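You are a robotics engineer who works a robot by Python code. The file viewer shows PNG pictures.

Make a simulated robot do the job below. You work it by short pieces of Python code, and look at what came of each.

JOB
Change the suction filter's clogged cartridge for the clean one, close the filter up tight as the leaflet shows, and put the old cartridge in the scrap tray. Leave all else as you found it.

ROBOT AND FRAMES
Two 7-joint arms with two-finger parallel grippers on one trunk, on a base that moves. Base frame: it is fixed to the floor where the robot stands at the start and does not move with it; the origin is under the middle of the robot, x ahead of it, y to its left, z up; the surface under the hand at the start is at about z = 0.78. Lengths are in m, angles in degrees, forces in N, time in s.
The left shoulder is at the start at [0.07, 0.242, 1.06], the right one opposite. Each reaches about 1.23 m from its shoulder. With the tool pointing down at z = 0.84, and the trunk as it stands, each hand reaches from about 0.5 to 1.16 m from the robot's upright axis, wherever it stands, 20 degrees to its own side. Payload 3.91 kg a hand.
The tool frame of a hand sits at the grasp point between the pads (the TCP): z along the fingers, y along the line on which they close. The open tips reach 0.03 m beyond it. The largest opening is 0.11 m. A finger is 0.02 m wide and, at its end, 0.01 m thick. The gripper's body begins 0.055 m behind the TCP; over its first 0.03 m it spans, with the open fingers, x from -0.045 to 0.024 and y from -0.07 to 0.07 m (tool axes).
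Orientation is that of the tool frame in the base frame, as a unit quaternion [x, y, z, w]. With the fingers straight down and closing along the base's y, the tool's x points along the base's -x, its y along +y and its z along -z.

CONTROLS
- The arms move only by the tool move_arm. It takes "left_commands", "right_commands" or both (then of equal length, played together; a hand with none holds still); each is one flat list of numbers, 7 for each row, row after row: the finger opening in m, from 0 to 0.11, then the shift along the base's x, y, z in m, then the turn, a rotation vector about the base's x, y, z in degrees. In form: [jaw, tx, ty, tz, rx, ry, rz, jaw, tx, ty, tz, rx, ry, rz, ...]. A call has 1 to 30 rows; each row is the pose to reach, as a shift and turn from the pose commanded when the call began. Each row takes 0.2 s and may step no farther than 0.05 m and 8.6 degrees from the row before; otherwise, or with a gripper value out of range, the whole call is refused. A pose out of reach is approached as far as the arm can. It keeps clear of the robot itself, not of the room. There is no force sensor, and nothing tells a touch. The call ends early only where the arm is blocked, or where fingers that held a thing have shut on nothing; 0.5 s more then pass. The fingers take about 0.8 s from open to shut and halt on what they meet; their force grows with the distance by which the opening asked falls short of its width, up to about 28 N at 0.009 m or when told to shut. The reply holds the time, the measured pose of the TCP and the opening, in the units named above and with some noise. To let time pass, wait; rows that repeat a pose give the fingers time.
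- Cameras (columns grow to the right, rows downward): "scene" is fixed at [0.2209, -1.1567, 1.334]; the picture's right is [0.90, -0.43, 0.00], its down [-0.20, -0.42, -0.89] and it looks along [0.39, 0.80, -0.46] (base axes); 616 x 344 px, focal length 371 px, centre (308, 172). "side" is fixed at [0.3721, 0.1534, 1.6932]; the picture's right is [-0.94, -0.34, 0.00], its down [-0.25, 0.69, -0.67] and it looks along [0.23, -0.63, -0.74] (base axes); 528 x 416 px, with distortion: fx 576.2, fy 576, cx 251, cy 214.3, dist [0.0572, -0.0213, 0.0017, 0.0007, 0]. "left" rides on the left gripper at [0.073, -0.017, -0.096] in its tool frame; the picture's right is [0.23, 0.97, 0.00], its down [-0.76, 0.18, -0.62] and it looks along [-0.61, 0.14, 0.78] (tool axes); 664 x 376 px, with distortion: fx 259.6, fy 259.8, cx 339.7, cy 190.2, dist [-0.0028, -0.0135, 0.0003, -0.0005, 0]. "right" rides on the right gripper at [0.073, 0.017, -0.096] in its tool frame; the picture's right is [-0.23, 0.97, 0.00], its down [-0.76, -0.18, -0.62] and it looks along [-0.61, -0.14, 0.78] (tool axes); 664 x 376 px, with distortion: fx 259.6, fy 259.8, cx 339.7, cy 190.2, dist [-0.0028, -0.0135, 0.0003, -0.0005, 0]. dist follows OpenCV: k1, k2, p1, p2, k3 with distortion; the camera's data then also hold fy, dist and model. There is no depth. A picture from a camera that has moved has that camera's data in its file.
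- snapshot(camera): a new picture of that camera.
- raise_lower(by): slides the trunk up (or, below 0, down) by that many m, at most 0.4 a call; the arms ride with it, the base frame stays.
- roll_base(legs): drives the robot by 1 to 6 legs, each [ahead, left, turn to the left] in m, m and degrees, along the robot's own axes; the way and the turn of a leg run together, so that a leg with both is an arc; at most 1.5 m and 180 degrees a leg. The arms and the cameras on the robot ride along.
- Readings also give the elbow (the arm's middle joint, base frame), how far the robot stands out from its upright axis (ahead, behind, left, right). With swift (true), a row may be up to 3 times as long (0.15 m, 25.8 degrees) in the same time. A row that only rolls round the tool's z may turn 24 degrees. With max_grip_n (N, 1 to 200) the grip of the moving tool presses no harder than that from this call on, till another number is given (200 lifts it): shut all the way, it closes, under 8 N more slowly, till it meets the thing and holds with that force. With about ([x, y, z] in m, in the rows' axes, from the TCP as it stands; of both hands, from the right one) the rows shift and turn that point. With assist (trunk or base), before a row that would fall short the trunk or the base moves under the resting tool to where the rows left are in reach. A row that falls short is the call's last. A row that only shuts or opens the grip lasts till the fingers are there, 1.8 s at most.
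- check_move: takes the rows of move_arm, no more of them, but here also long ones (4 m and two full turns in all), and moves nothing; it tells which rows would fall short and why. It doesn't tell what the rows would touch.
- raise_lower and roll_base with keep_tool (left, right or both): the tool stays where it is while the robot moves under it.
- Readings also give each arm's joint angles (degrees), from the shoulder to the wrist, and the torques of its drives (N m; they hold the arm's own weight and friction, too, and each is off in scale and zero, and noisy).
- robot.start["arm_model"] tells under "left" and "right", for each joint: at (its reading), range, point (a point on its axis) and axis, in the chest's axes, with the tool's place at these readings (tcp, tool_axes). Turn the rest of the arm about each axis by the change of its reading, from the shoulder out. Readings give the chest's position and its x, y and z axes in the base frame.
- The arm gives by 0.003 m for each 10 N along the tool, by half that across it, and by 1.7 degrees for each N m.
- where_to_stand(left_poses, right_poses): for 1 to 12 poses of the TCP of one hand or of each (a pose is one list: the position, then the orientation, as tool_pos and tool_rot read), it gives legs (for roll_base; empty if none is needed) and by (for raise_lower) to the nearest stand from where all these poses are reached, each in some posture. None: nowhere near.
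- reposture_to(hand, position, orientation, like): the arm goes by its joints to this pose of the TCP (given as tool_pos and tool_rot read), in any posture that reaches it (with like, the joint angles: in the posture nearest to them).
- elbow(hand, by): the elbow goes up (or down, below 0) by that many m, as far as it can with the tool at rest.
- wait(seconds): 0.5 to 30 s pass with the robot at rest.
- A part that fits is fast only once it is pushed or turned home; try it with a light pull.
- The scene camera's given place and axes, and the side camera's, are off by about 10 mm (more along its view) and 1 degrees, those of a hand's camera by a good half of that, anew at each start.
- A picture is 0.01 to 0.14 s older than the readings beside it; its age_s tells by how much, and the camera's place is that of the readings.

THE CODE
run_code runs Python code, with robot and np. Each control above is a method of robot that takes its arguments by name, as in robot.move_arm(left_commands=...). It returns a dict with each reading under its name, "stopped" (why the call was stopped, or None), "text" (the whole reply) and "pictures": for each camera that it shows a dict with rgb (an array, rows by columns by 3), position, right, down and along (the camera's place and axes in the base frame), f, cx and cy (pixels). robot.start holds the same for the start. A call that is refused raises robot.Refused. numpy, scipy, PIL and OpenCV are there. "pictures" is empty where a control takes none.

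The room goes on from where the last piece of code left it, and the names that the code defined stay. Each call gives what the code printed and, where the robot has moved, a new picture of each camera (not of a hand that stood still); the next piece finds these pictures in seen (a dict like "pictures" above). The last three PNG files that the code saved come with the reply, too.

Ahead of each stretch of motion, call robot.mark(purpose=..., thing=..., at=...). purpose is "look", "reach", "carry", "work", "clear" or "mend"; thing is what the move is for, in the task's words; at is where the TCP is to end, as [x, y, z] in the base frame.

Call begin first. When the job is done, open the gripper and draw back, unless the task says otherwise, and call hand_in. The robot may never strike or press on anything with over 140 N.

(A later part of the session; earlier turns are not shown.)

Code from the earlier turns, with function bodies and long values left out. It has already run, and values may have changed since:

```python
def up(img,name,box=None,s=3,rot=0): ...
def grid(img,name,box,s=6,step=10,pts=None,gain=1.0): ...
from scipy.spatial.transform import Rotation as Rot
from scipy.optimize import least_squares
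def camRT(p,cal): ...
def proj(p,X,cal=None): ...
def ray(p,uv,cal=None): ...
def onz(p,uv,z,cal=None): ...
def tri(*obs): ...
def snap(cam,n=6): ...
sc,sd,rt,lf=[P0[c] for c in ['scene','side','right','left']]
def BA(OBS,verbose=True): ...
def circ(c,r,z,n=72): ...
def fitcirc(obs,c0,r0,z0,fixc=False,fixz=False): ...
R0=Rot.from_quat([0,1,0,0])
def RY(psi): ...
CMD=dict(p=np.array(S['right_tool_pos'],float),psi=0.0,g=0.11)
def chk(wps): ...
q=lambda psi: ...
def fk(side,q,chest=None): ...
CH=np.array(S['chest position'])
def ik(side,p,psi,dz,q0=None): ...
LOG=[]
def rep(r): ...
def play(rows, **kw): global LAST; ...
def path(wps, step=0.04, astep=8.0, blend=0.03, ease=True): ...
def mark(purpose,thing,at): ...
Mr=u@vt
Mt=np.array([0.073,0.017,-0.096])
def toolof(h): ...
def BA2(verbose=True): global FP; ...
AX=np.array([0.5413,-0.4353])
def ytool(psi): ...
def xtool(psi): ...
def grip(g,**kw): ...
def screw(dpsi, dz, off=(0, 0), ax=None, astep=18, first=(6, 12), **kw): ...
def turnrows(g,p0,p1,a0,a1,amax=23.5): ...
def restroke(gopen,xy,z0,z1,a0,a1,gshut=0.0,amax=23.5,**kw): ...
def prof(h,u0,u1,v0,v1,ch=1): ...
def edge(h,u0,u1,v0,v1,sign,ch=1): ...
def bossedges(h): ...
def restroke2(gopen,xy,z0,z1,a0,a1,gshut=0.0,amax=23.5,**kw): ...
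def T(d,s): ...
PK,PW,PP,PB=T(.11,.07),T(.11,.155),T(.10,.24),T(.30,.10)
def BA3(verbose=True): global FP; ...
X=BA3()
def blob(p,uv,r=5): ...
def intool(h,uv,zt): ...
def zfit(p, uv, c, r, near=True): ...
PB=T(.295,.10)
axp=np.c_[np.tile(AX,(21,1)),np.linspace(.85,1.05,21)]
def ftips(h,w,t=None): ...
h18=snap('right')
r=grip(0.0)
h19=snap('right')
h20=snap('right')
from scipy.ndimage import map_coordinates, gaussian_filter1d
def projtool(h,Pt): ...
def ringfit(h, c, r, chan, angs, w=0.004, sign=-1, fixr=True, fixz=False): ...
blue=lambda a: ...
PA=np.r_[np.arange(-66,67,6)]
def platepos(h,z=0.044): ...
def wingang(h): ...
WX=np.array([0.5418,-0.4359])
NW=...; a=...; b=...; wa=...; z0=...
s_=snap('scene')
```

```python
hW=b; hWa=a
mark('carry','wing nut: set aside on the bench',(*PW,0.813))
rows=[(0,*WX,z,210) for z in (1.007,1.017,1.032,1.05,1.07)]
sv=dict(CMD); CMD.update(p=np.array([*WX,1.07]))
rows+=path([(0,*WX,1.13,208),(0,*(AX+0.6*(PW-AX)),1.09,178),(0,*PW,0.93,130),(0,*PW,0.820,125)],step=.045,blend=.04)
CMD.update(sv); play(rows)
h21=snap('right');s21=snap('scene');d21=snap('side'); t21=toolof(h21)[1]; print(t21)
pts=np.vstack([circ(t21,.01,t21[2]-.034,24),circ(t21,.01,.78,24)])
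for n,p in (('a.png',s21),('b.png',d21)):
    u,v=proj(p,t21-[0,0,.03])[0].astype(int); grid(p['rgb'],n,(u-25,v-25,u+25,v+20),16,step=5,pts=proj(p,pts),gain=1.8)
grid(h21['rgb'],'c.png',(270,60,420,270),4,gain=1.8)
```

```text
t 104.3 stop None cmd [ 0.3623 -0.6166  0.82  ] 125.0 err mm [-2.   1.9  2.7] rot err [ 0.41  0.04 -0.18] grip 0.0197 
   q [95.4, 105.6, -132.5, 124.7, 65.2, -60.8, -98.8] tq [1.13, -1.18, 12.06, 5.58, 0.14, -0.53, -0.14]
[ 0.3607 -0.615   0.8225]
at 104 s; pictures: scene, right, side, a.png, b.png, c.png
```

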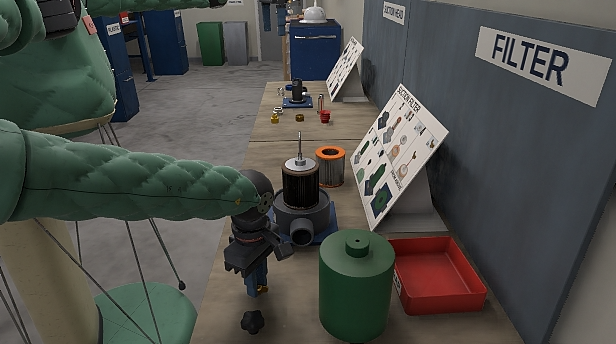

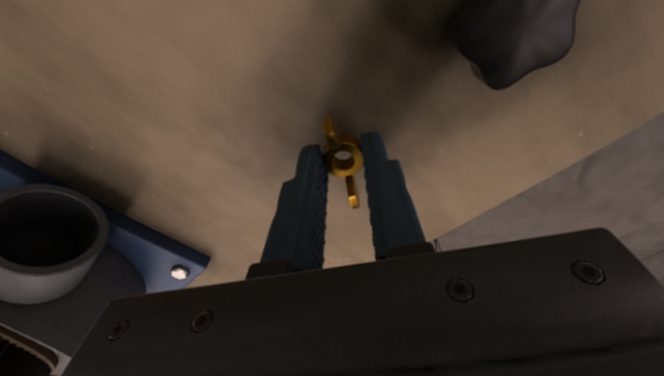

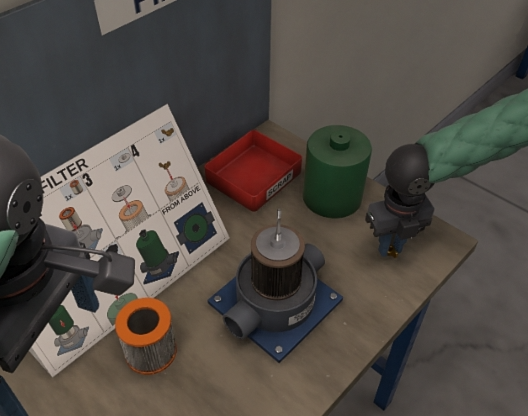

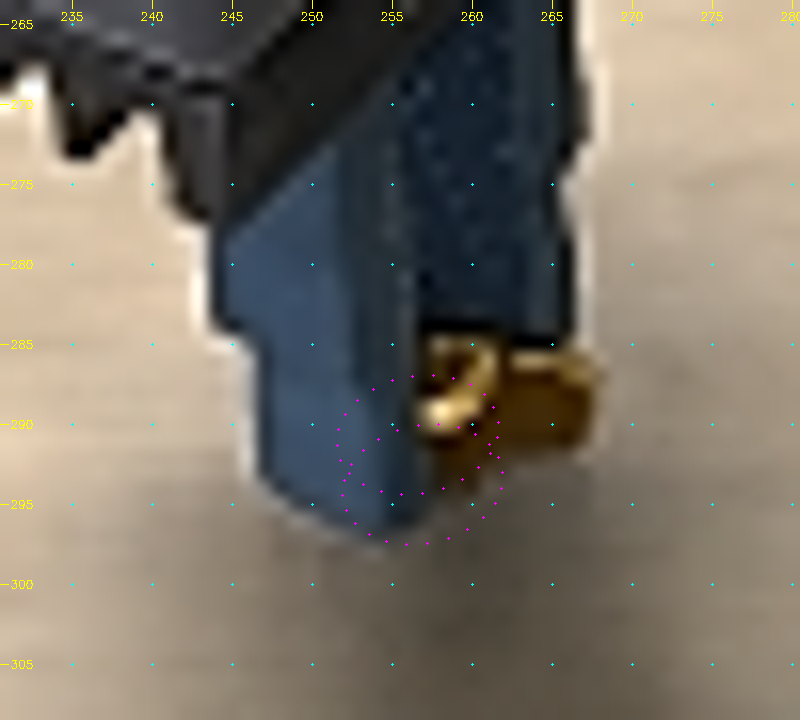

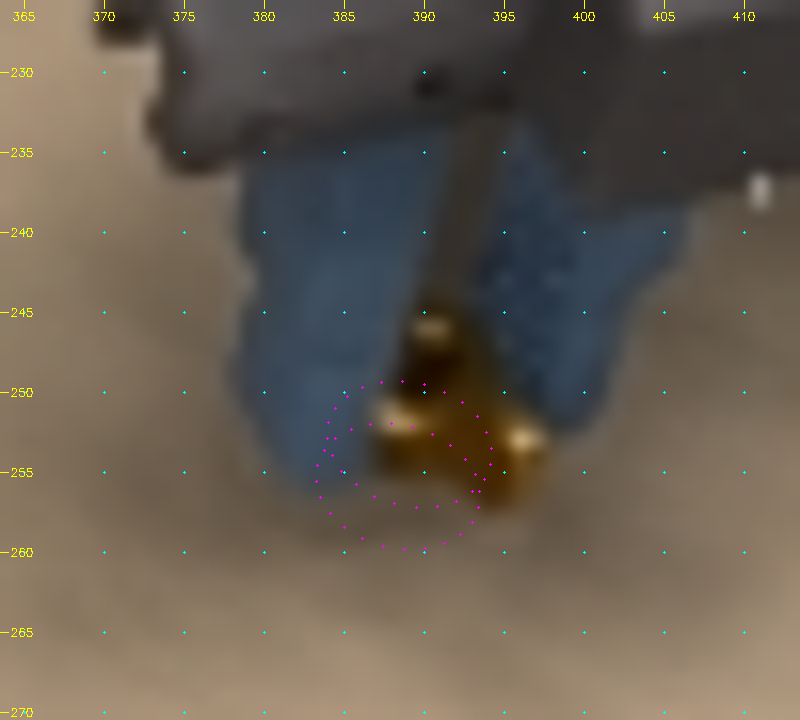

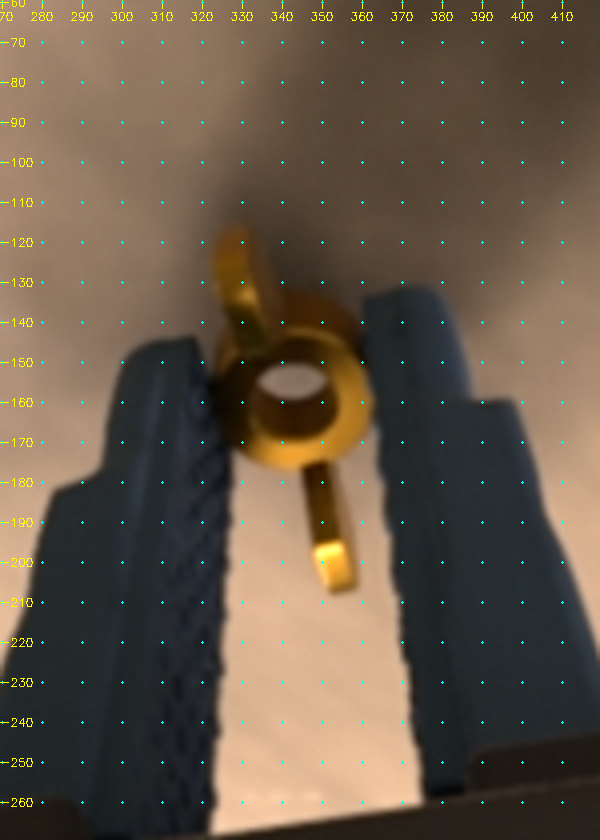

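```python
play([(0,*PW,0.8135,125),(0,*PW,0.8097,125)])
h22=snap('right'); print(toolof(h22)[1])
mark('clear','wing nut',(*PW,0.9))
grip(0.04); WPOSE=dict(CMD); h23=snap('right'); print(toolof(h23)[1])
grid(h23['rgb'],'a.png',(270,60,420,270),4,gain=1.8)
mark('reach','end plate on the cartridge',(*AX,0.986))
play(path([(0.04,*PW,0.93,125),(0.044,*(AX+0.6*(PW-AX)),1.09,135),(0.044,*WX,1.125,148),(0.044,*WX,0.992,150)],step=.045,blend=.04))
h24=snap('right'); s24=snap('scene'); d24=snap('side'); print(toolof(h24)[1], platepos(h24)*1000)
grid(h24['rgb'],'b.png',(270,60,420,280),4,gain=1.3)
grid(s21['rgb'],'c.png',(275,125,325,180),16,step=5,pts=proj(sc,np.vstack([axp,circ(AX,.012,.9635,24)])),gain=1.1)
```

```text
t 104.9 stop None cmd [ 0.3623 -0.6166  0.8097] 125.0 err mm [-1.6  1.1  3.6] rot err [ 0.31  0.1  -0.03] grip 0.0197 
   q [91.4, 103.8, -130.8, 123.9, 65.0, -58.2, -97.5] tq [2.0, 0.74, 11.68, 4.75, 0.3, -0.25, 0.09]
[ 0.3623 -0.616   0.8127]
t 105.6 stop None cmd [ 0.3623 -0.6166  0.8097] 125.0 err mm [-1.1  0.1  2.5] rot err [ 0.26 -0.   -0.03] grip 0.0399 
   q [91.4, 103.7, -130.9, 123.8, 64.8, -57.9, -97.5] tq [1.38, 1.0, 11.45, 5.69, 0.07, -0.45, -0.03]
[ 0.361  -0.6156  0.8123]
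t 108.8 stop None cmd [ 0.5418 -0.4359  0.992 ] 150.0 err mm [1.5 3.2 0.1] rot err [ 0.17  0.19 -0.27] grip 0.043 
   q [89.8, 81.5, -105.5, 129.3, 79.7, -77.7, -101.0] tq [25.27, 1.65, 13.58, 3.24, 0.09, -0.35, -0.01]
[ 0.5421 -0.4332  0.9917] [-2.1199  2.8986 40.3747 36.6     0.0445]
at 109 s; pictures: scene, right, side, a.png, b.png, c.png
```

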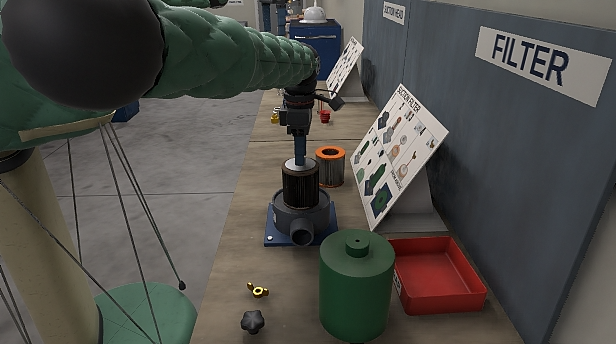

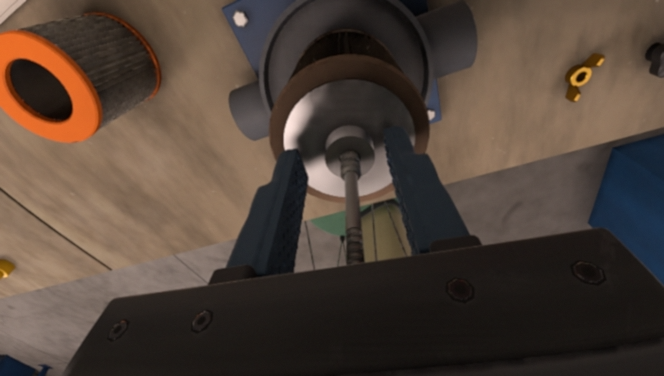

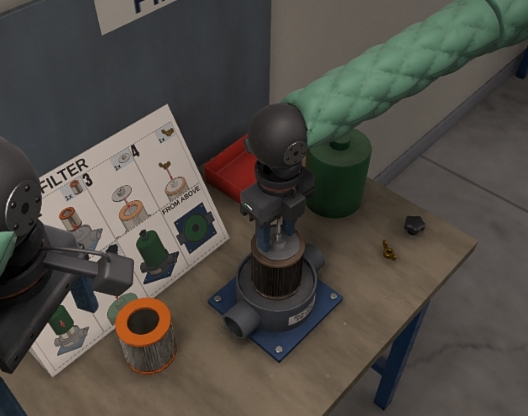

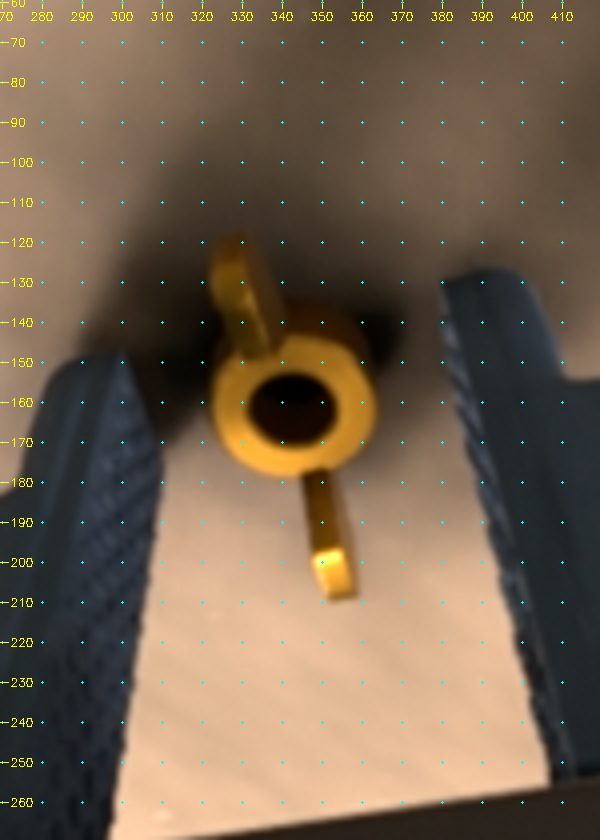

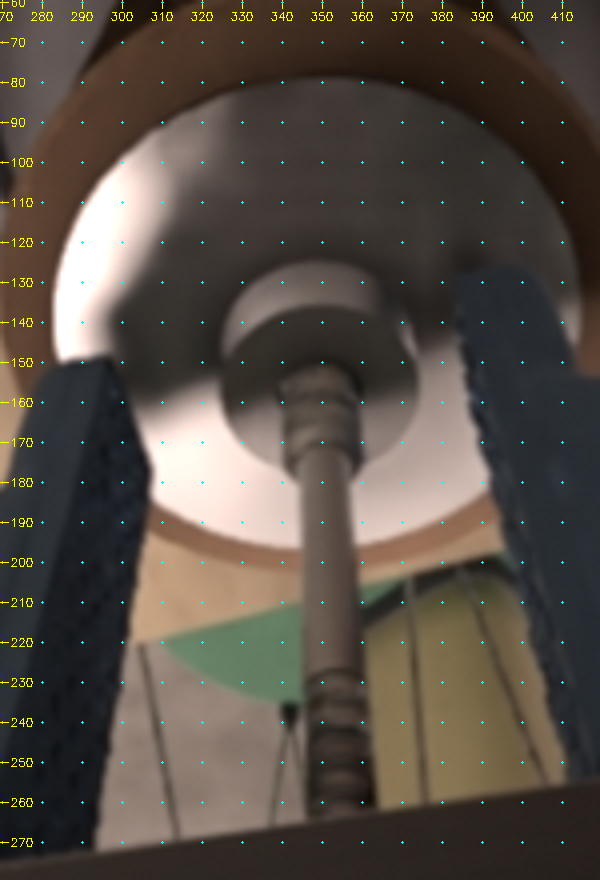

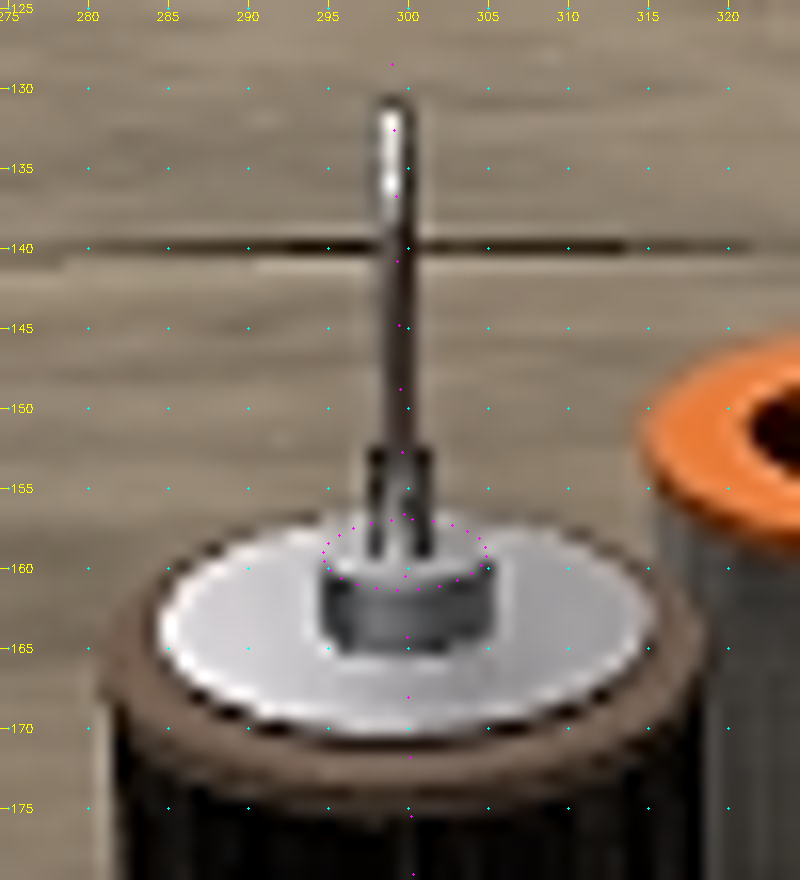

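```python
def platepos(h,z=0.04): return ringfit(h,(0,0,z),.036,lambda a:a[...,2],PA,w=.005)
def toshift(dx,dy): return dx*xtool(CMD['psi'])+dy*ytool(CMD['psi'])
pp=platepos(h24,.038); print(pp*1000)
PX=CMD['p'][:2]+toshift(pp[0],pp[1]+.0002); zp=CMD['p'][2]-(pp[2]-0.0322); print(PX,zp)
play([(0.036,*PX,zp,150),(0,*PX,zp,150)])
PPOSE0=dict(CMD)
h25=snap('right'); print(toolof(h25)[1], platepos(h25,.032)*1000)
grid(h25['rgb'],'b.png',(260,60,430,280),4,gain=1.3)
```

```text
[-0.9564  3.082  38.232  36.      0.0493]
[ 0.5393 -0.4383] 0.9859680113949826
t 109.8 stop None cmd [ 0.5393 -0.4383  0.986 ] 150.0 err mm [0.8 3.  2.3] rot err [ 0.24 -0.42 -0.13] grip 0.025 
   q [89.3, 82.1, -105.6, 129.6, 78.8, -76.9, -101.1] tq [20.59, 4.42, 12.05, 2.4, 0.17, -1.79, -0.1]
[ 0.5393 -0.4353  0.9882] [ 0.9991  0.0807 34.6196 36.      0.0541]
at 110 s; pictures: scene, right, side, b.png
```

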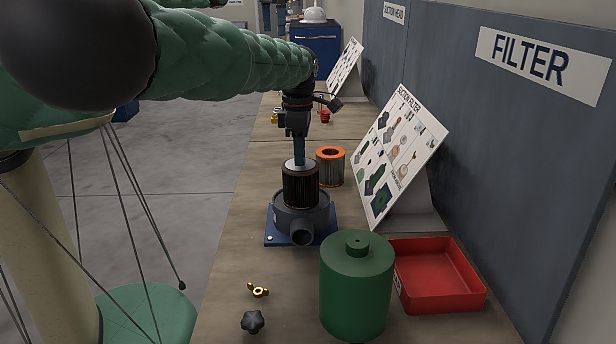

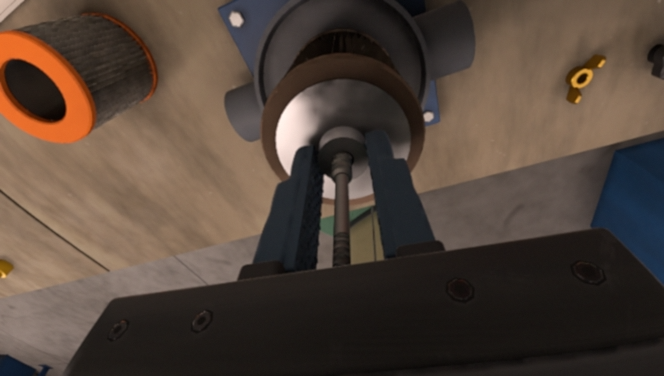

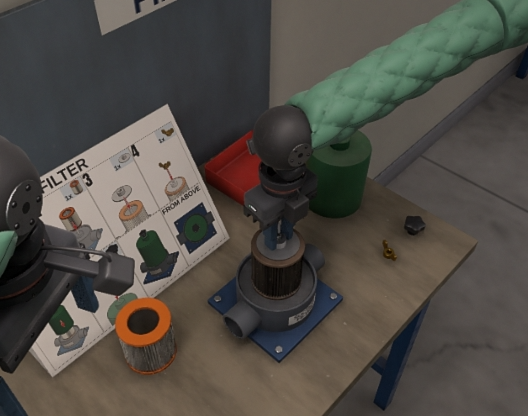

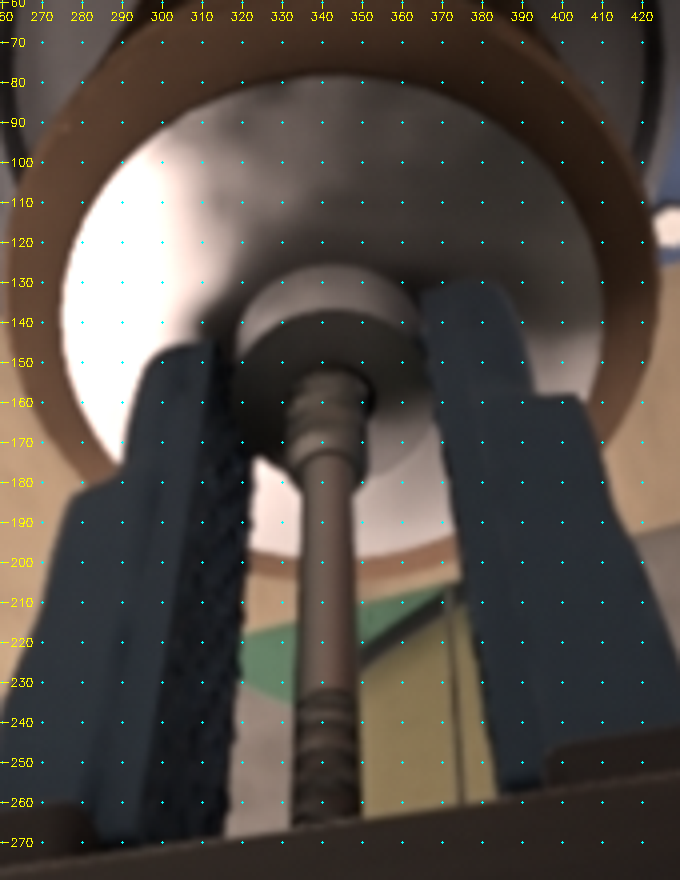

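```python
def jac(q):
    P,R,_=fk('right',q); J=np.zeros((6,7))
    for i in range(7):
        d=np.array(q,float); d[i]+=.01; P2,R2,_=fk('right',d); J[:3,i]=(P2-P)/np.radians(.01); J[3:,i]=Rot.from_matrix(R2@R.T).as_rotvec()/np.radians(.01)
    return J
def force(i,j):
    # force the hand exerts at reading i, against the free reading j
    J=jac(LOG[i][5]); dt=np.array(LOG[i][6])-LOG[j][6]; w=1/np.array([1,1,.8,.7,.2,.15,.15])
    F=np.linalg.lstsq(J[:3].T*w[:,None],dt*w,rcond=None)[0]; return F.round(1),(dt-J[:3].T@F).round(2)
print(force(-1,-2)); print(LAST['right_elbow'])
s25=snap('scene'); grid(s25['rgb'],'c.png',(275,115,325,180),16,step=5,pts=proj(sc,axp),gain=1.5)
```

```text
(array([-5.1, -5.3, -2.5]), array([-1.92, -0.63,  1.36, -0.14,  0.01, -0.04, -0.09]))
[0.1809, -0.7743, 1.3002]
at 110 s; pictures: c.png
```

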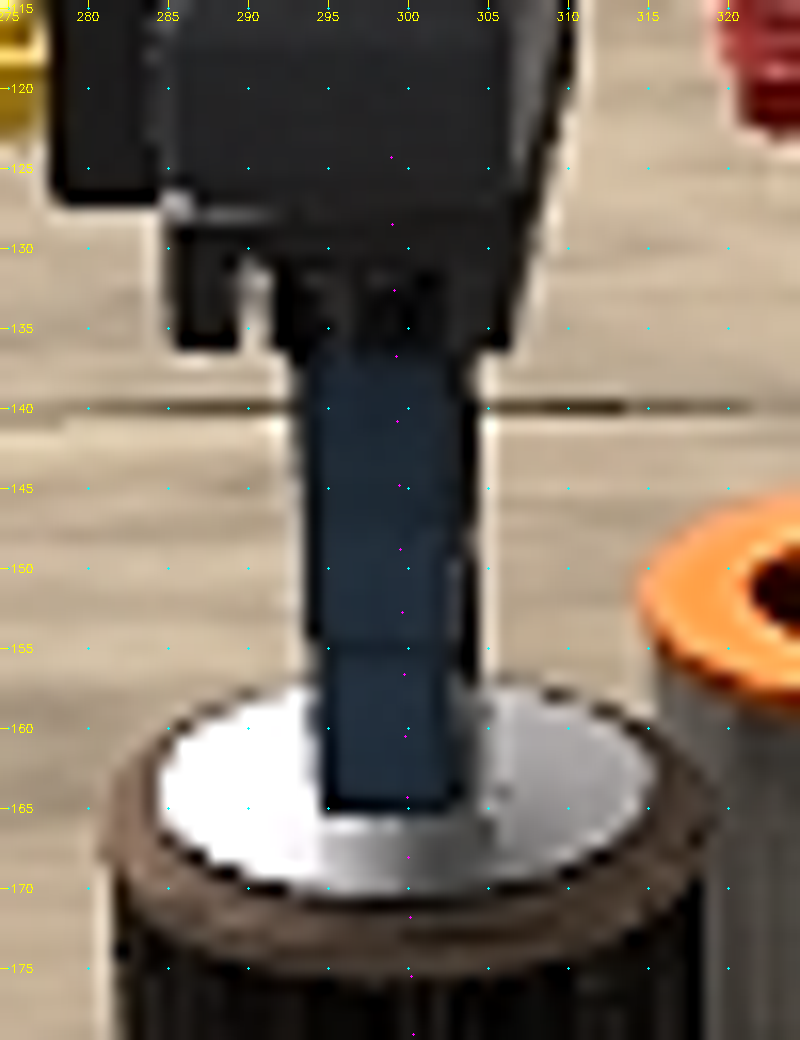

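```python
PX=PX+[0.0008,0.0009]
mark('carry','end plate: set aside on the bench',(*PP,0.82))
play([(0,*PX,z,150) for z in (0.989,0.995,1.003,1.015,1.035,1.06,1.085,1.10)])
h26=snap('right'); s26=snap('scene',10); d26=snap('side',10); t26=toolof(h26)[1]; pp=platepos(h26,.034); print(t26,pp*1000)
c26=t26[:2]+toshift(pp[0],pp[1])
grid(s26['rgb'],'a.png',(275,95,325,180),14,step=5,pts=proj(sc,circ(c26,.036,t26[2]-pp[2])),gain=1.2)
grid(d26['rgb'],'b.png',(235,175,320,315),8,step=5,gain=1.5)
```

```text
t 111.9 stop None cmd [ 0.5401 -0.4374  1.1   ] 150.0 err mm [-1.  -0.8  2.4] rot err [ 0.03  0.11 -0.13] grip 0.025 
   q [95.0, 83.9, -96.7, 131.4, 88.8, -88.2, -102.4] tq [22.1, -1.96, 13.74, 0.42, 0.14, -0.25, 0.01]
[ 0.5395 -0.4395  1.103 ] [ 2.801   1.7774 29.5496 36.      0.0893]
at 112 s; pictures: scene, right, side, a.png, b.png
```

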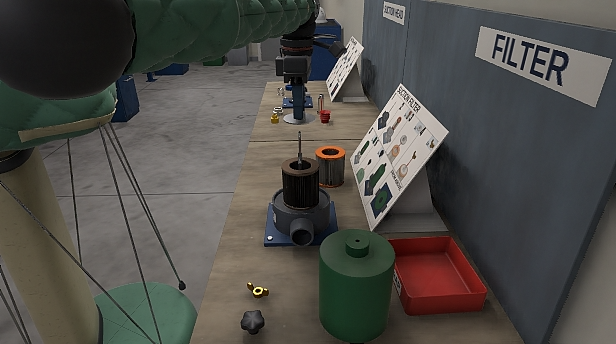

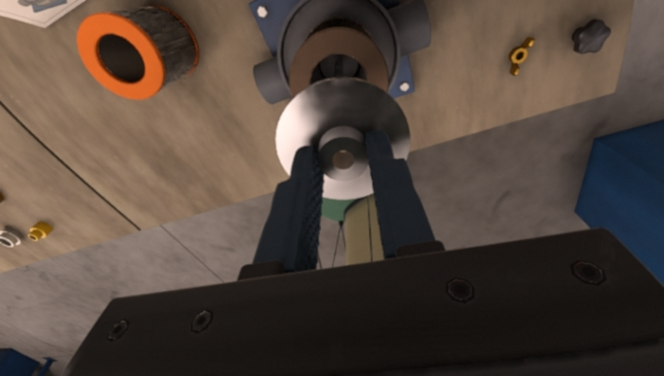

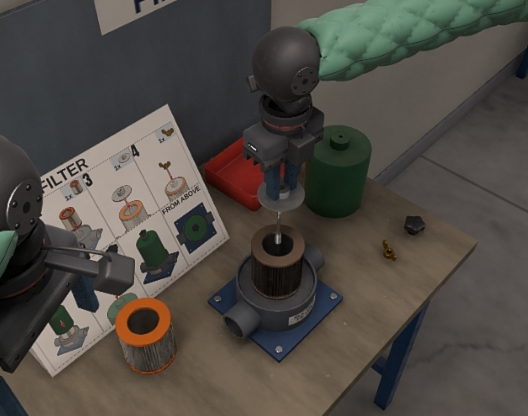

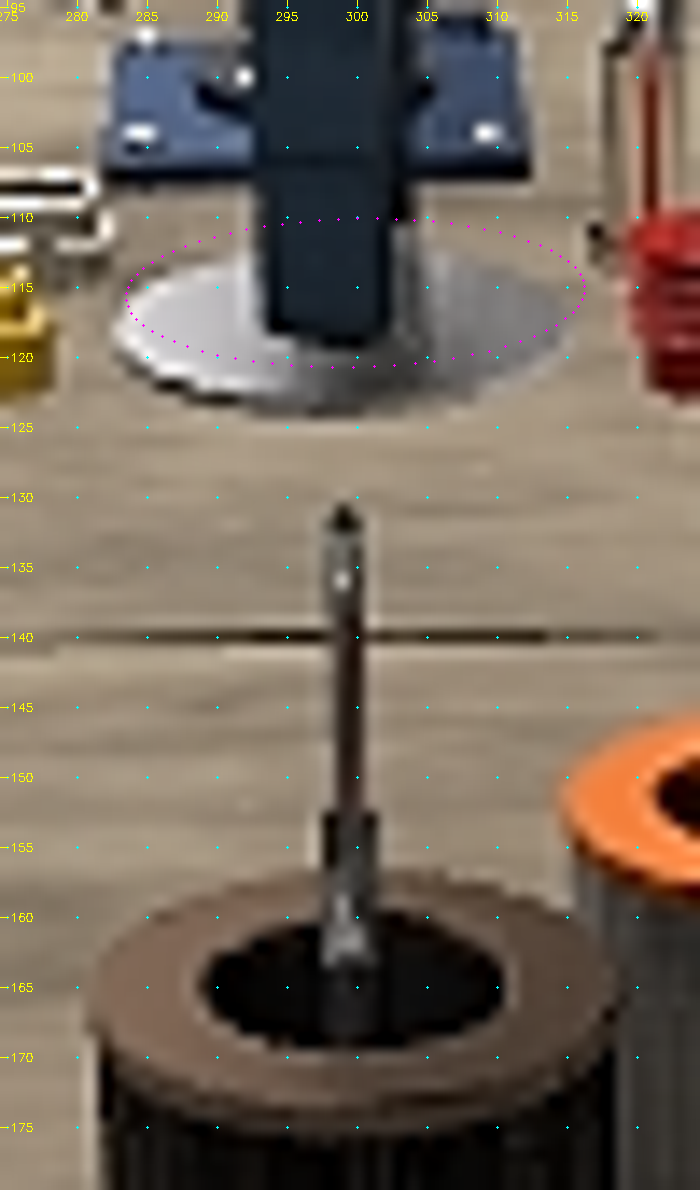

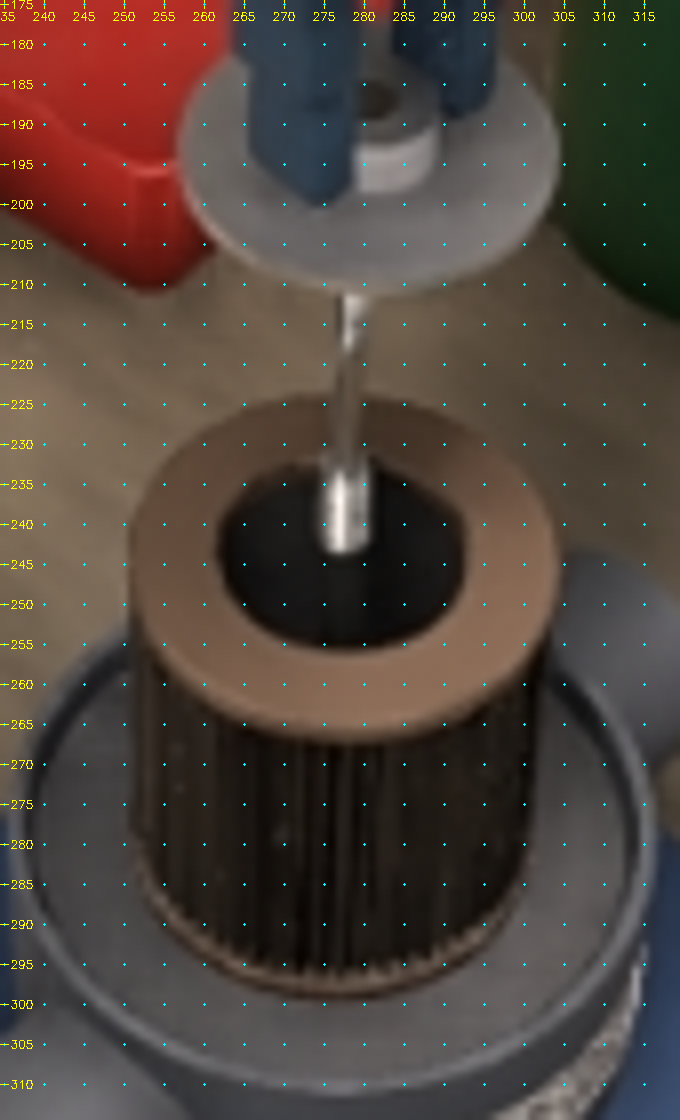

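```python
play(path([(0,*(AX+0.75*(PP-AX)),1.10,150),(0,*PP,0.95,150),(0,*PP,0.824,150)],step=.045,blend=.07)+[(0,*PP,0.818,150),(0,*PP,0.8145,150)])
h27=snap('right'); print(toolof(h27)[1],LAST['right_elbow'])
grid(h27['rgb'],'a.png',(260,60,430,280),4,gain=1.3)
grid(h26['rgb'],'b.png',(260,60,430,280),4,gain=1.3)
```

```text
t 114.6 stop None cmd [ 0.3875 -0.5348  0.8145] 150.0 err mm [-1.3 -0.1  7.4] rot err [ 0.03  0.11 -0.02] grip 0.025 
   q [81.0, 95.4, -122.5, 129.1, 61.2, -58.3, -108.1] tq [3.38, 5.33, 6.66, 4.33, 0.46, -0.01, 0.01]
[ 0.3854 -0.534   0.8225] [0.0468, -0.7848, 1.2924]
at 115 s; pictures: scene, right, side, a.png, b.png
```

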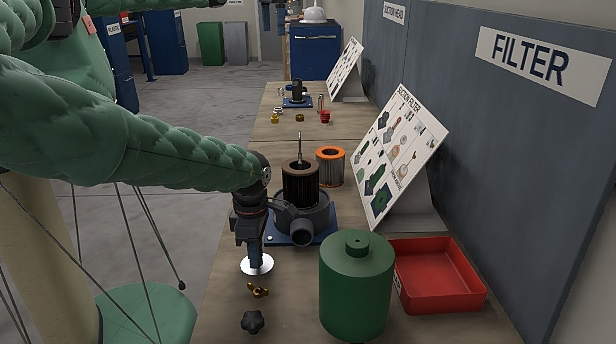

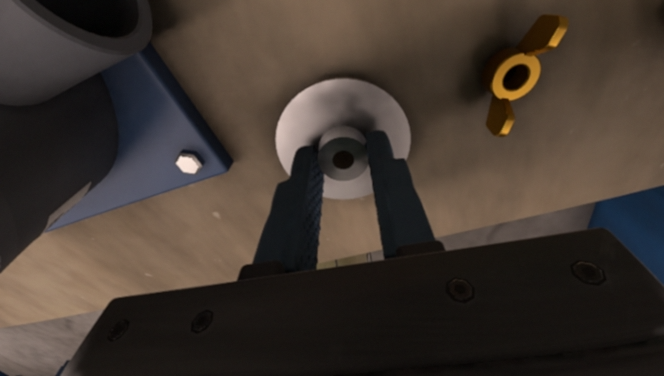

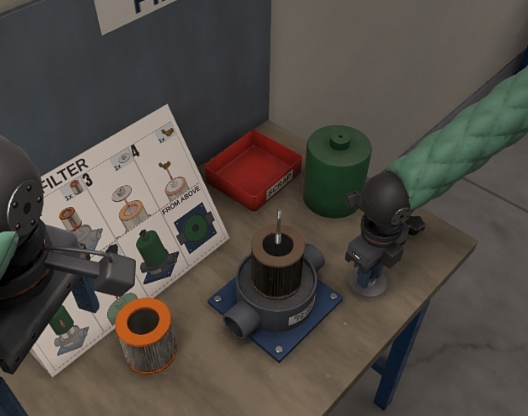

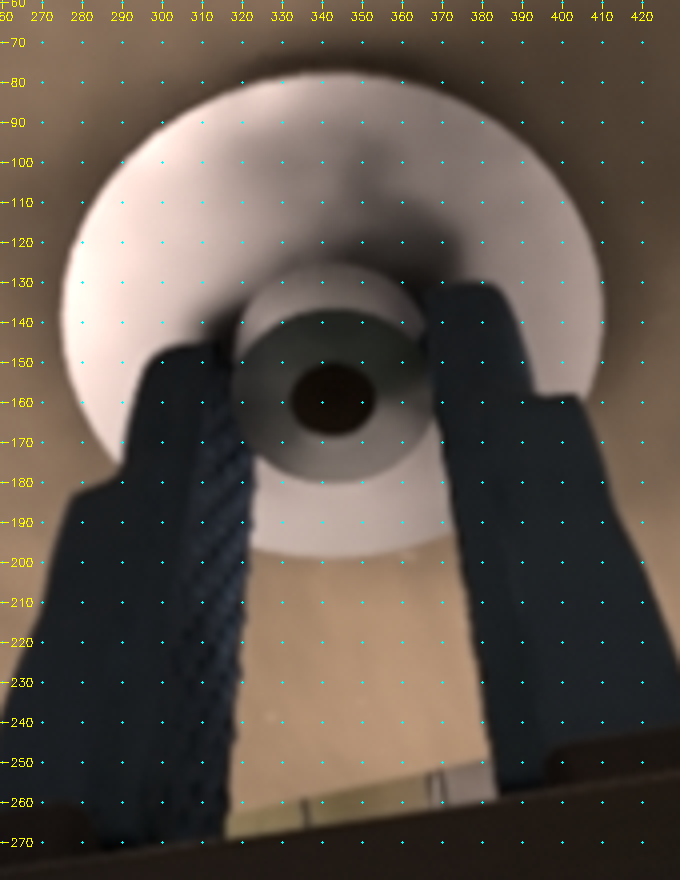

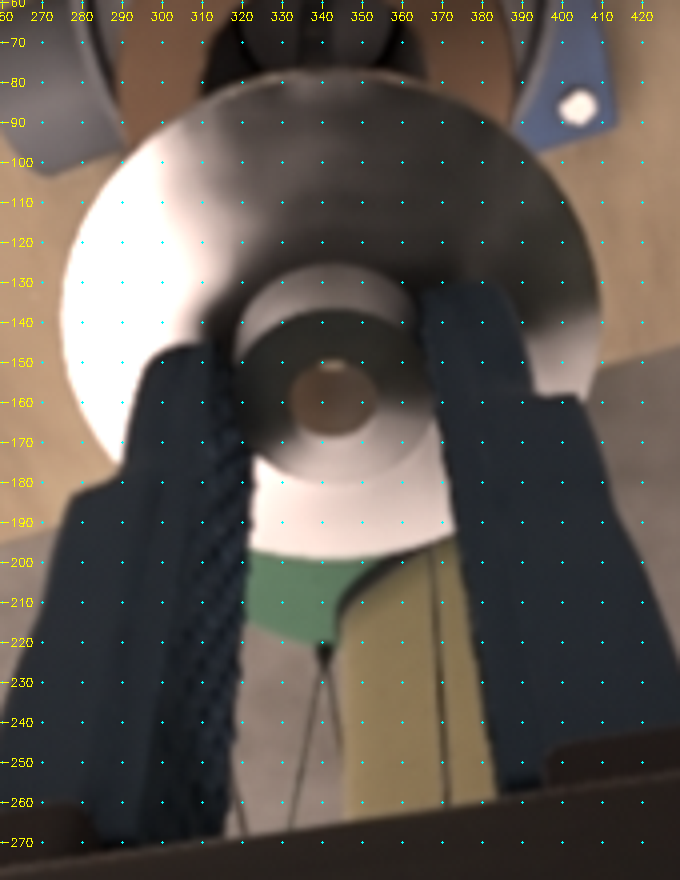

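```python
def RT(psi,th): return Rot.from_euler('z',psi,degrees=True)*Rot.from_euler('y',th,degrees=True)*R0
CMD['th']=0.0
def relrot(psi,th):
    if abs(th)<1e-9 and abs(CMD['th'])<1e-9: return [0,0,psi-CMD['psi']]
    return list((RT(psi,th)*RT(CMD['psi'],CMD['th']).inv()).as_rotvec(degrees=True))
def chk6(wps):
    rows=[]
    for w in wps: rows+=[0.08,*(np.array(w[:3])-CMD['p']),*relrot(w[3],w[4])]
    try: print(robot.check_move(right_commands=[float(x) for x in rows])['text'])
    except robot.Refused as e: print('refused',e)
TH=58
def cpose(c,ztop,psi,th=TH,back=0.0):
    zd=RT(psi,th).apply([0,0,1]); p=np.array([c[0],c[1],ztop-0.018])-(0.010+back)*zd; return (*p,psi,th)
def ik2(p,R,elz,q0):
    tgt=np.array(p)-CH-[0.011,0,.25-0.014]; Rt=R.as_matrix()
    def res(q):
        P,R_,pts=fk('right',q); return np.r_[(P-tgt)*1000,Rot.from_matrix(R_@Rt.T).as_rotvec()*300,(pts[3][2]+CH[2]+.25-elz)*100]
    s=least_squares(res,np.array(q0,float),max_nfev=60); return s.x,fk('right',s.x)[2]+CH+[0.008,0,.24]
def segd(a,b,c,z0,z1,r):
    t=np.linspace(0,1,60)[:,None]; P=a+(b-a)*t; h=np.maximum(np.linalg.norm(P[:,:2]-c,axis=1)-r,0); v=np.maximum(P[:,2]-z1,0); return np.hypot(h,v).min().round(3)
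TR=np.array([tri((sc,(386,240)),(sd,(253.5,196.5)),(rt,(333,95))),tri((sc,(450,236)),(sd,(204,166.5)),(rt,(325,165))),tri((sc,(487,291.5)),(sd,(253,129)),(rt,(244,156))),tri((sc,(409,297)),(sd,(302,156)),(rt,(237,82)))]); print(TR); PT=TR.mean(0)[:2]; PC=X['cart'][:2]; print(PT,PC)
for nm,c,zt,psis in (('old',AX,.95,(150,170,190)),('tray',PT,.883,(100,115,130)),('new',PC,.88,(140,156,175))):
    for psi in psis:
        w=cpose(c,zt,psi); q_,pts=ik2(w[:3],RT(psi,TH),1.25,LAST['right_joint angles'])
        segs=[(pts[4],pts[5]),(pts[5],(pts[5]*.35+np.array(w[:3])*.65))]
        print(nm,psi,q_.round(0),'wrist',pts[5].round(3),'rod',[segd(*s,AX,0,1.034,.003) for s in segs],'bowl',[segd(*s,PB,0,.935,.064) for s in segs])
```

```text
[[ 0.6535 -0.6377  0.8288]
 [ 0.788  -0.6896  0.8291]
 [ 0.7275 -0.8439  0.8305]
 [ 0.5928 -0.791   0.8293]]
[ 0.6905 -0.7406] [ 0.7146 -0.2667]
old 150 [ 247.  101. -288.  141.   -3.  -86.  -68.] wrist [ 0.391 -0.35   1.042] rod [np.float64(0.168), np.float64(0.063)] bowl [np.float64(0.281), np.float64(0.279)]
old 170 [ 179.   94. -220.  140.   -9.  -61.  -82.] wrist [ 0.371 -0.406  1.042] rod [np.float64(0.17), np.float64(0.063)] bowl [np.float64(0.288), np.float64(0.258)]
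old 190 [ 120.   99. -158.  137.   -6.  -35.  -99.] wrist [ 0.371 -0.465  1.042] rod [np.float64(0.17), np.float64(0.063)] bowl [np.float64(0.264), np.float64(0.236)]
tray 100 [  75.   72. -108.   97.   27.  -88.  -54.] wrist [ 0.658 -0.574  0.975] rod [np.float64(0.174), np.float64(0.178)] bowl [np.float64(0.123), np.float64(0.117)]
tray 115 [  70.   76. -104.  101.   18.  -77.  -61.] wrist [ 0.616 -0.587  0.975] rod [np.float64(0.166), np.float64(0.166)] bowl [np.float64(0.105), np.float64(0.1)]
tray 130 [ 240.   99. -275.  104.   10.  -64.  -68.] wrist [ 0.578 -0.611  0.975] rod [np.float64(0.176), np.float64(0.176)] bowl [np.float64(0.084), np.float64(0.074)]
new 140 [  84.   41. -124.  117.   21.  -98.  -46.] wrist [ 0.582 -0.158  0.972] rod [np.float64(0.089), np.float64(0.24)] bowl [np.float64(0.314), np.float64(0.475)]
new 156 [  83.   46. -125.  120.    9.  -87.  -56.] wrist [ 0.557 -0.198  0.972] rod [np.float64(0.068), np.float64(0.221)] bowl [np.float64(0.283), np.float64(0.458)]
new 175 [  83.   53. -124.  122.   -2.  -69.  -66.] wrist [ 0.543 -0.252  0.972] rod [np.float64(0.051), np.float64(0.18)] bowl [np.float64(0.253), np.float64(0.428)]
at 115 s; pictures: none, as the robot has not moved
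```

```python
for th in (55,):
  for psi in (170,180,190,200):
    g=np.array(cpose(AX,.95,psi,th)); t=np.array(cpose(PT,.883,105,th)); upv=np.array([0,0,1.,0,0])
    print(th,psi,end=' ')
    chk6([(*PP,.92,152,0),(0.47,-0.47,1.05,psi-10,20),g+.06*upv+[-.01,0,0,0,-8],g,g+.1*upv,g+.22*upv,(g+t)/2+.23*upv,t+.15*upv,t])
```

```text
55 170 right hand would fall short: row 3, 5, 6, 7 (row 3: joint 4 at its end (1 is at the shoulder); short by 0.061 m and 21.0 degrees; another posture of the arm reaches the last pose; with assist the robot looks for a place from which the rows are in reach)
55 180 right hand would fall short: row 5, 6, 7 (row 5: joint 4 at its end (1 is at the shoulder); short by 0.008 m and 0.0 degrees; another posture of the arm reaches the last pose; with assist the robot looks for a place from which the rows are in reach)
55 190 right hand would fall short: row 6 (row 6: joint 4 at its end (1 is at the shoulder); short by 0.079 m and 0.0 degrees; another posture of the arm reaches the last pose; with assist the robot looks for a place from which the rows are in reach)
55 200 every row is in reach
at 115 s; pictures: scene, side
```

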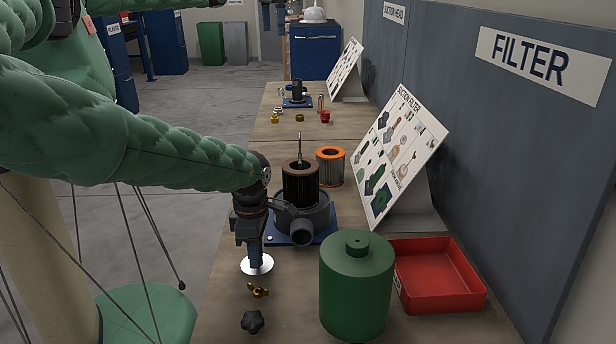

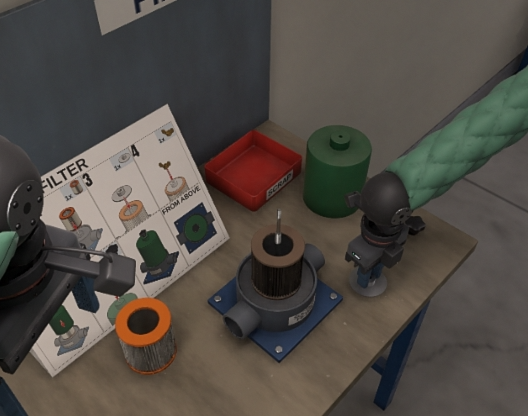

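```python
TH=55
def boxpts(lo,hi,n=7): return np.stack(np.meshgrid(*[np.linspace(a,b,n) for a,b in zip(lo,hi)]),-1).reshape(-1,3)
def handpts(g,side='right'):
    m=np.array([1,1 if side=='right' else -1,1])
    cam=(boxpts([-.022,-.022,-.035],[.022,.022,.009],5)@Mr.T+Mt)*m
    a=np.linspace(0,2*np.pi,16); wr=np.vstack([np.c_[r*np.cos(a),r*np.sin(a),np.full(16,z)] for r,z in((.04,-.12),(.04,-.15),(.055,-.19),(.04,-.23))])
    return dict(body=boxpts([-.045,-.07,-.11],[.024,.07,-.044],11),cam=cam,wrist=wr,fing=np.vstack([boxpts([-.01,s*g/2,-.045],[.01,s*(g/2+.016),.03],5) for s in(1,-1)]))
def cyl(P,c,r,z1): 
    h=np.linalg.norm(P[:,:2]-c,axis=1)-r; v=P[:,2]-z1; return np.where((h<0)&(v<0),np.maximum(h,v),np.hypot(np.maximum(h,0),np.maximum(v,0))).min()
from scipy.spatial import cKDTree
uu,vv=np.meshgrid(np.linspace(0,1,60),np.linspace(0,1,50)); LEAF=cKDTree(X['LBR']+uu.reshape(-1,1)*(X['LBL']-X['LBR'])+vv.reshape(-1,1)*(X['LTR']-X['LBR']))
RIM=cKDTree(np.vstack([np.linspace(TR[i],TR[(i+1)%4],50) for i in range(4)]))
def clear(rows,side='right',extra={}):
    obs=dict(rod=(AX,.003,1.034),bowl=(PB,.064,.935),base=(AX,.073,.858),**extra); out={}
    for r in rows:
        R=RT(r[4],r[5])
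        for k,P in handpts(r[0],side).items():
            P=R.apply(P)+r[1:4]; d={o:cyl(P,*v) for o,v in obs.items()}; d['leaf']=LEAF.query(P)[0].min(); d['rim']=RIM.query(P)[0].min()
            for o,x in d.items(): out[k,o]=min(out.get((k,o),9),x)
    print({k:round(float(v),3) for k,v in out.items() if v<.06})
def path6(start,wps,step=0.04,astep=8.0,blend=0.03):
    W=np.array([list(start)]+[list(w) for w in wps],float); pts=[W[0]]
    for i in range(1,len(W)-1):
        a,b,c=W[i-1],W[i],W[i+1]
        fa=min(.5,blend/max(1e-6,np.linalg.norm((b-a)[1:4]))); fc=min(.5,blend/max(1e-6,np.linalg.norm((c-b)[1:4])))
        s=b+(a-b)*fa; e=b+(c-b)*fc
        for t in np.linspace(0,1,9): pts.append((1-t)**2*s+2*t*(1-t)*b+t*t*e)
    pts.append(W[-1]); pts=np.array(pts); d=np.diff(pts,axis=0)
    L=np.maximum(np.maximum(np.linalg.norm(d[:,1:4],axis=1)/step,np.hypot(d[:,4],d[:,5])/astep),1e-6); s=np.r_[0,np.cumsum(L)]
    n=int(np.ceil(s[-1]+(1 if s[-1]>1.5 else 0))); w=np.ones(max(n,1))
    if s[-1]>1.5: w[0]=w[-1]=0.5
    u=np.cumsum(w)/w.sum()*s[-1]
    return [np.array([np.interp(x,s,pts[:,k]) for k in range(6)]) for x in u]
OFF=np.array([0.0008,-0.0015,-0.0025,0,0]); upv=np.array([0,0,1.,0,0])
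G0=np.array(cpose(AX,.95,206,TH))+OFF; T0=np.array(cpose(PT,.883,105,TH))+OFF
st=(0.045,*PP,.8185,150,0)
rowsA=path6(st,[(.06,*PP,.93,158,3),(.11,.485,-.47,1.04,192,32),(.11,*(G0+.065*upv+[0,0,0,0,-3])),(.11,*(G0+.045*upv))],blend=.05)
clear(rowsA,extra=dict(cart=(AX,.045,.95))); clear([np.r_[.11,G0-OFF]],extra=dict(cart=(AX,.045,.95)))
rowsB=path6((.09,*G0),[(.09,*(G0+.24*upv)),(.09,*((G0+T0)/2+.25*upv)),(.09,*(T0+.16*upv)),(.105,*T0)],blend=.04); clear(rowsB)
print(len(rowsA),len(rowsB)); chk6([r[1:] for r in rowsA[::2]]+[G0]+[r[1:] for r in rowsB[::2]])
```

```text
{('body', 'rod'): 0.027, ('body', 'base'): 0.045, ('body', 'cart'): 0.031, ('fing', 'rod'): 0.043, ('fing', 'cart'): 0.011}
{('body', 'rod'): 0.027, ('body', 'cart'): 0.007, ('cam', 'rod'): 0.026, ('fing', 'rod'): 0.052, ('fing', 'base'): 0.054, ('fing', 'cart'): 0.01}
{('body', 'rod'): 0.027, ('body', 'bowl'): 0.042, ('body', 'leaf'): 0.029, ('body', 'rim'): 0.028, ('cam', 'rod'): 0.04, ('fing', 'rod'): 0.04, ('fing', 'bowl'): 0.043, ('fing', 'rim'): 0.016}
13 23
every row is in reach
at 115 s; pictures: scene, side
```

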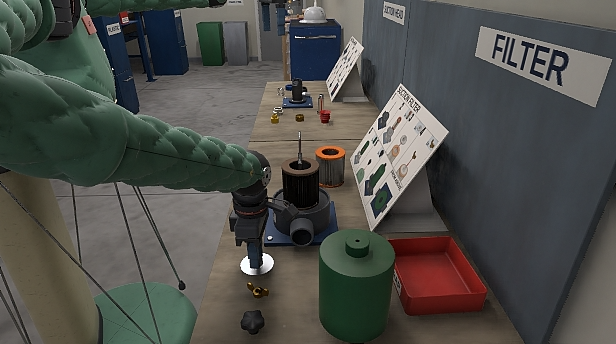

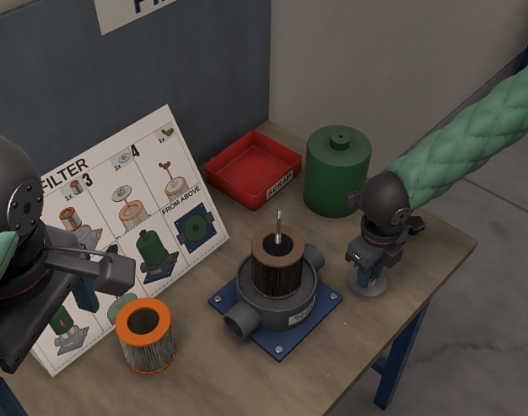

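```python
LC=dict(p=np.array([0.6405,-0.0383,1.2250]),psi=0.0,th=0.0,g=0.11); LLOG=[]
def st6(C): return np.array([C['g'],*C['p'],C['psi'],C['th']])
def flat6(C,rows):
    f=[]
    for r in rows:
        rv=[0,0,r[4]-C['psi']] if abs(r[5])<1e-9 and abs(C['th'])<1e-9 else list((RT(r[4],r[5])*RT(C['psi'],C['th']).inv()).as_rotvec(degrees=True))
        f+=[min(.11,max(0,r[0])),*(np.array(r[1:4])-C['p']),*rv]
    return [float(x) for x in f]
def rep6(r,side):
    C=CMD if side=='right' else LC
    p=np.array(r[side+'_tool_pos']); e=(Rot.from_quat(r[side+'_tool_rot'])*RT(C['psi'],C['th']).inv()).as_rotvec(degrees=True)
    (LOG if side=='right' else LLOG).append((dict(C),r['clock'],p,e,r[side+'_grip_width'],r[side+'_joint angles'],r[side+'_joint torques']))
    print(side,'t',r['clock'],'stop',r['stopped'],'cmd',st6(C).round(4),'err mm',((p-C['p'])*1000).round(1),'rot err',e.round(2),'grip',r[side+'_grip_width'],'\n   q',r[side+'_joint angles'],'tq',r[side+'_joint torques'],'elbow',r[side+'_elbow'])
def play6(right=None,left=None,**kw):
    global LAST
    n=len(right or left)
    for i in range(0,n,30):
        a={}
        if right: a['right_commands']=flat6(CMD,right[i:i+30])
        if left: a['left_commands']=flat6(LC,left[i:i+30])
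        LAST=res=robot.move_arm(**a,**kw)
        for C,rows in ((CMD,right),(LC,left)):
            if rows: r=np.array(rows[i:i+30][-1],float); C.update(g=float(r[0]),p=r[1:4].copy(),psi=float(r[4]),th=float(r[5]))
        if res['stopped']: print(res['text']); raise RuntimeError('stopped')
    if right: rep6(res,'right')
    if left: rep6(res,'left')
    return res
mark('clear','end plate',(*PP,0.9))
play([(0,*PP,.8185,150),(0.045,*PP,.8185,150)]); PPOSE=dict(CMD); h28=snap('right'); print(toolof(h28)[1],platepos(h28,.034)*1000)
G0=np.array(cpose(AX,.95,206,TH,.002))+OFF
mark('reach','clogged cartridge',G0[:3])
rowsA=path6(st6(CMD),[(.06,*PP,.93,158,3),(.11,.485,-.47,1.04,192,32),(.11,*(G0+.065*upv+[0,0,0,0,-3])),(.11,*(G0+.045*upv))],blend=.05)
play6(right=rowsA)
h29=snap('right'); s29=snap('scene'); print(toolof(h29)[1])
grid(h29['rgb'],'a.png',(180,0,500,280),4,step=20,pts=proj(h29,np.vstack([circ(AX,.045,.95),circ(AX,.0255,.95),axp])),gain=1.3)
```

```text
t 115.5 stop None cmd [ 0.3875 -0.5348  0.8185] 150.0 err mm [-0.7  1.   3.2] rot err [ 0.03  0.11 -0.02] grip 0.0447 
   q [80.9, 95.4, -122.4, 129.2, 61.1, -58.4, -107.9] tq [8.3, 5.89, 10.75, 6.64, 0.24, -0.32, -0.05]
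[ 0.3877 -0.5342  0.821 ] [ 0.9713  0.8606 34.0068 36.      0.0258]
right t 118.5 stop None cmd [  0.11     0.5333  -0.4411   0.9814 206.      55.    ] err mm [-0.7 -0.6  3.9] rot err [0.22 0.13 0.07] grip 0.1096 
   q [92.5, 99.5, -123.0, 135.8, 27.9, -19.2, -134.3] tq [7.33, 1.26, 11.96, 6.04, -0.03, 0.18, -0.02] elbow [0.0097, -0.7815, 1.288]
[ 0.5328 -0.4419  0.9839]
at 119 s; pictures: scene, right, side, a.png
```

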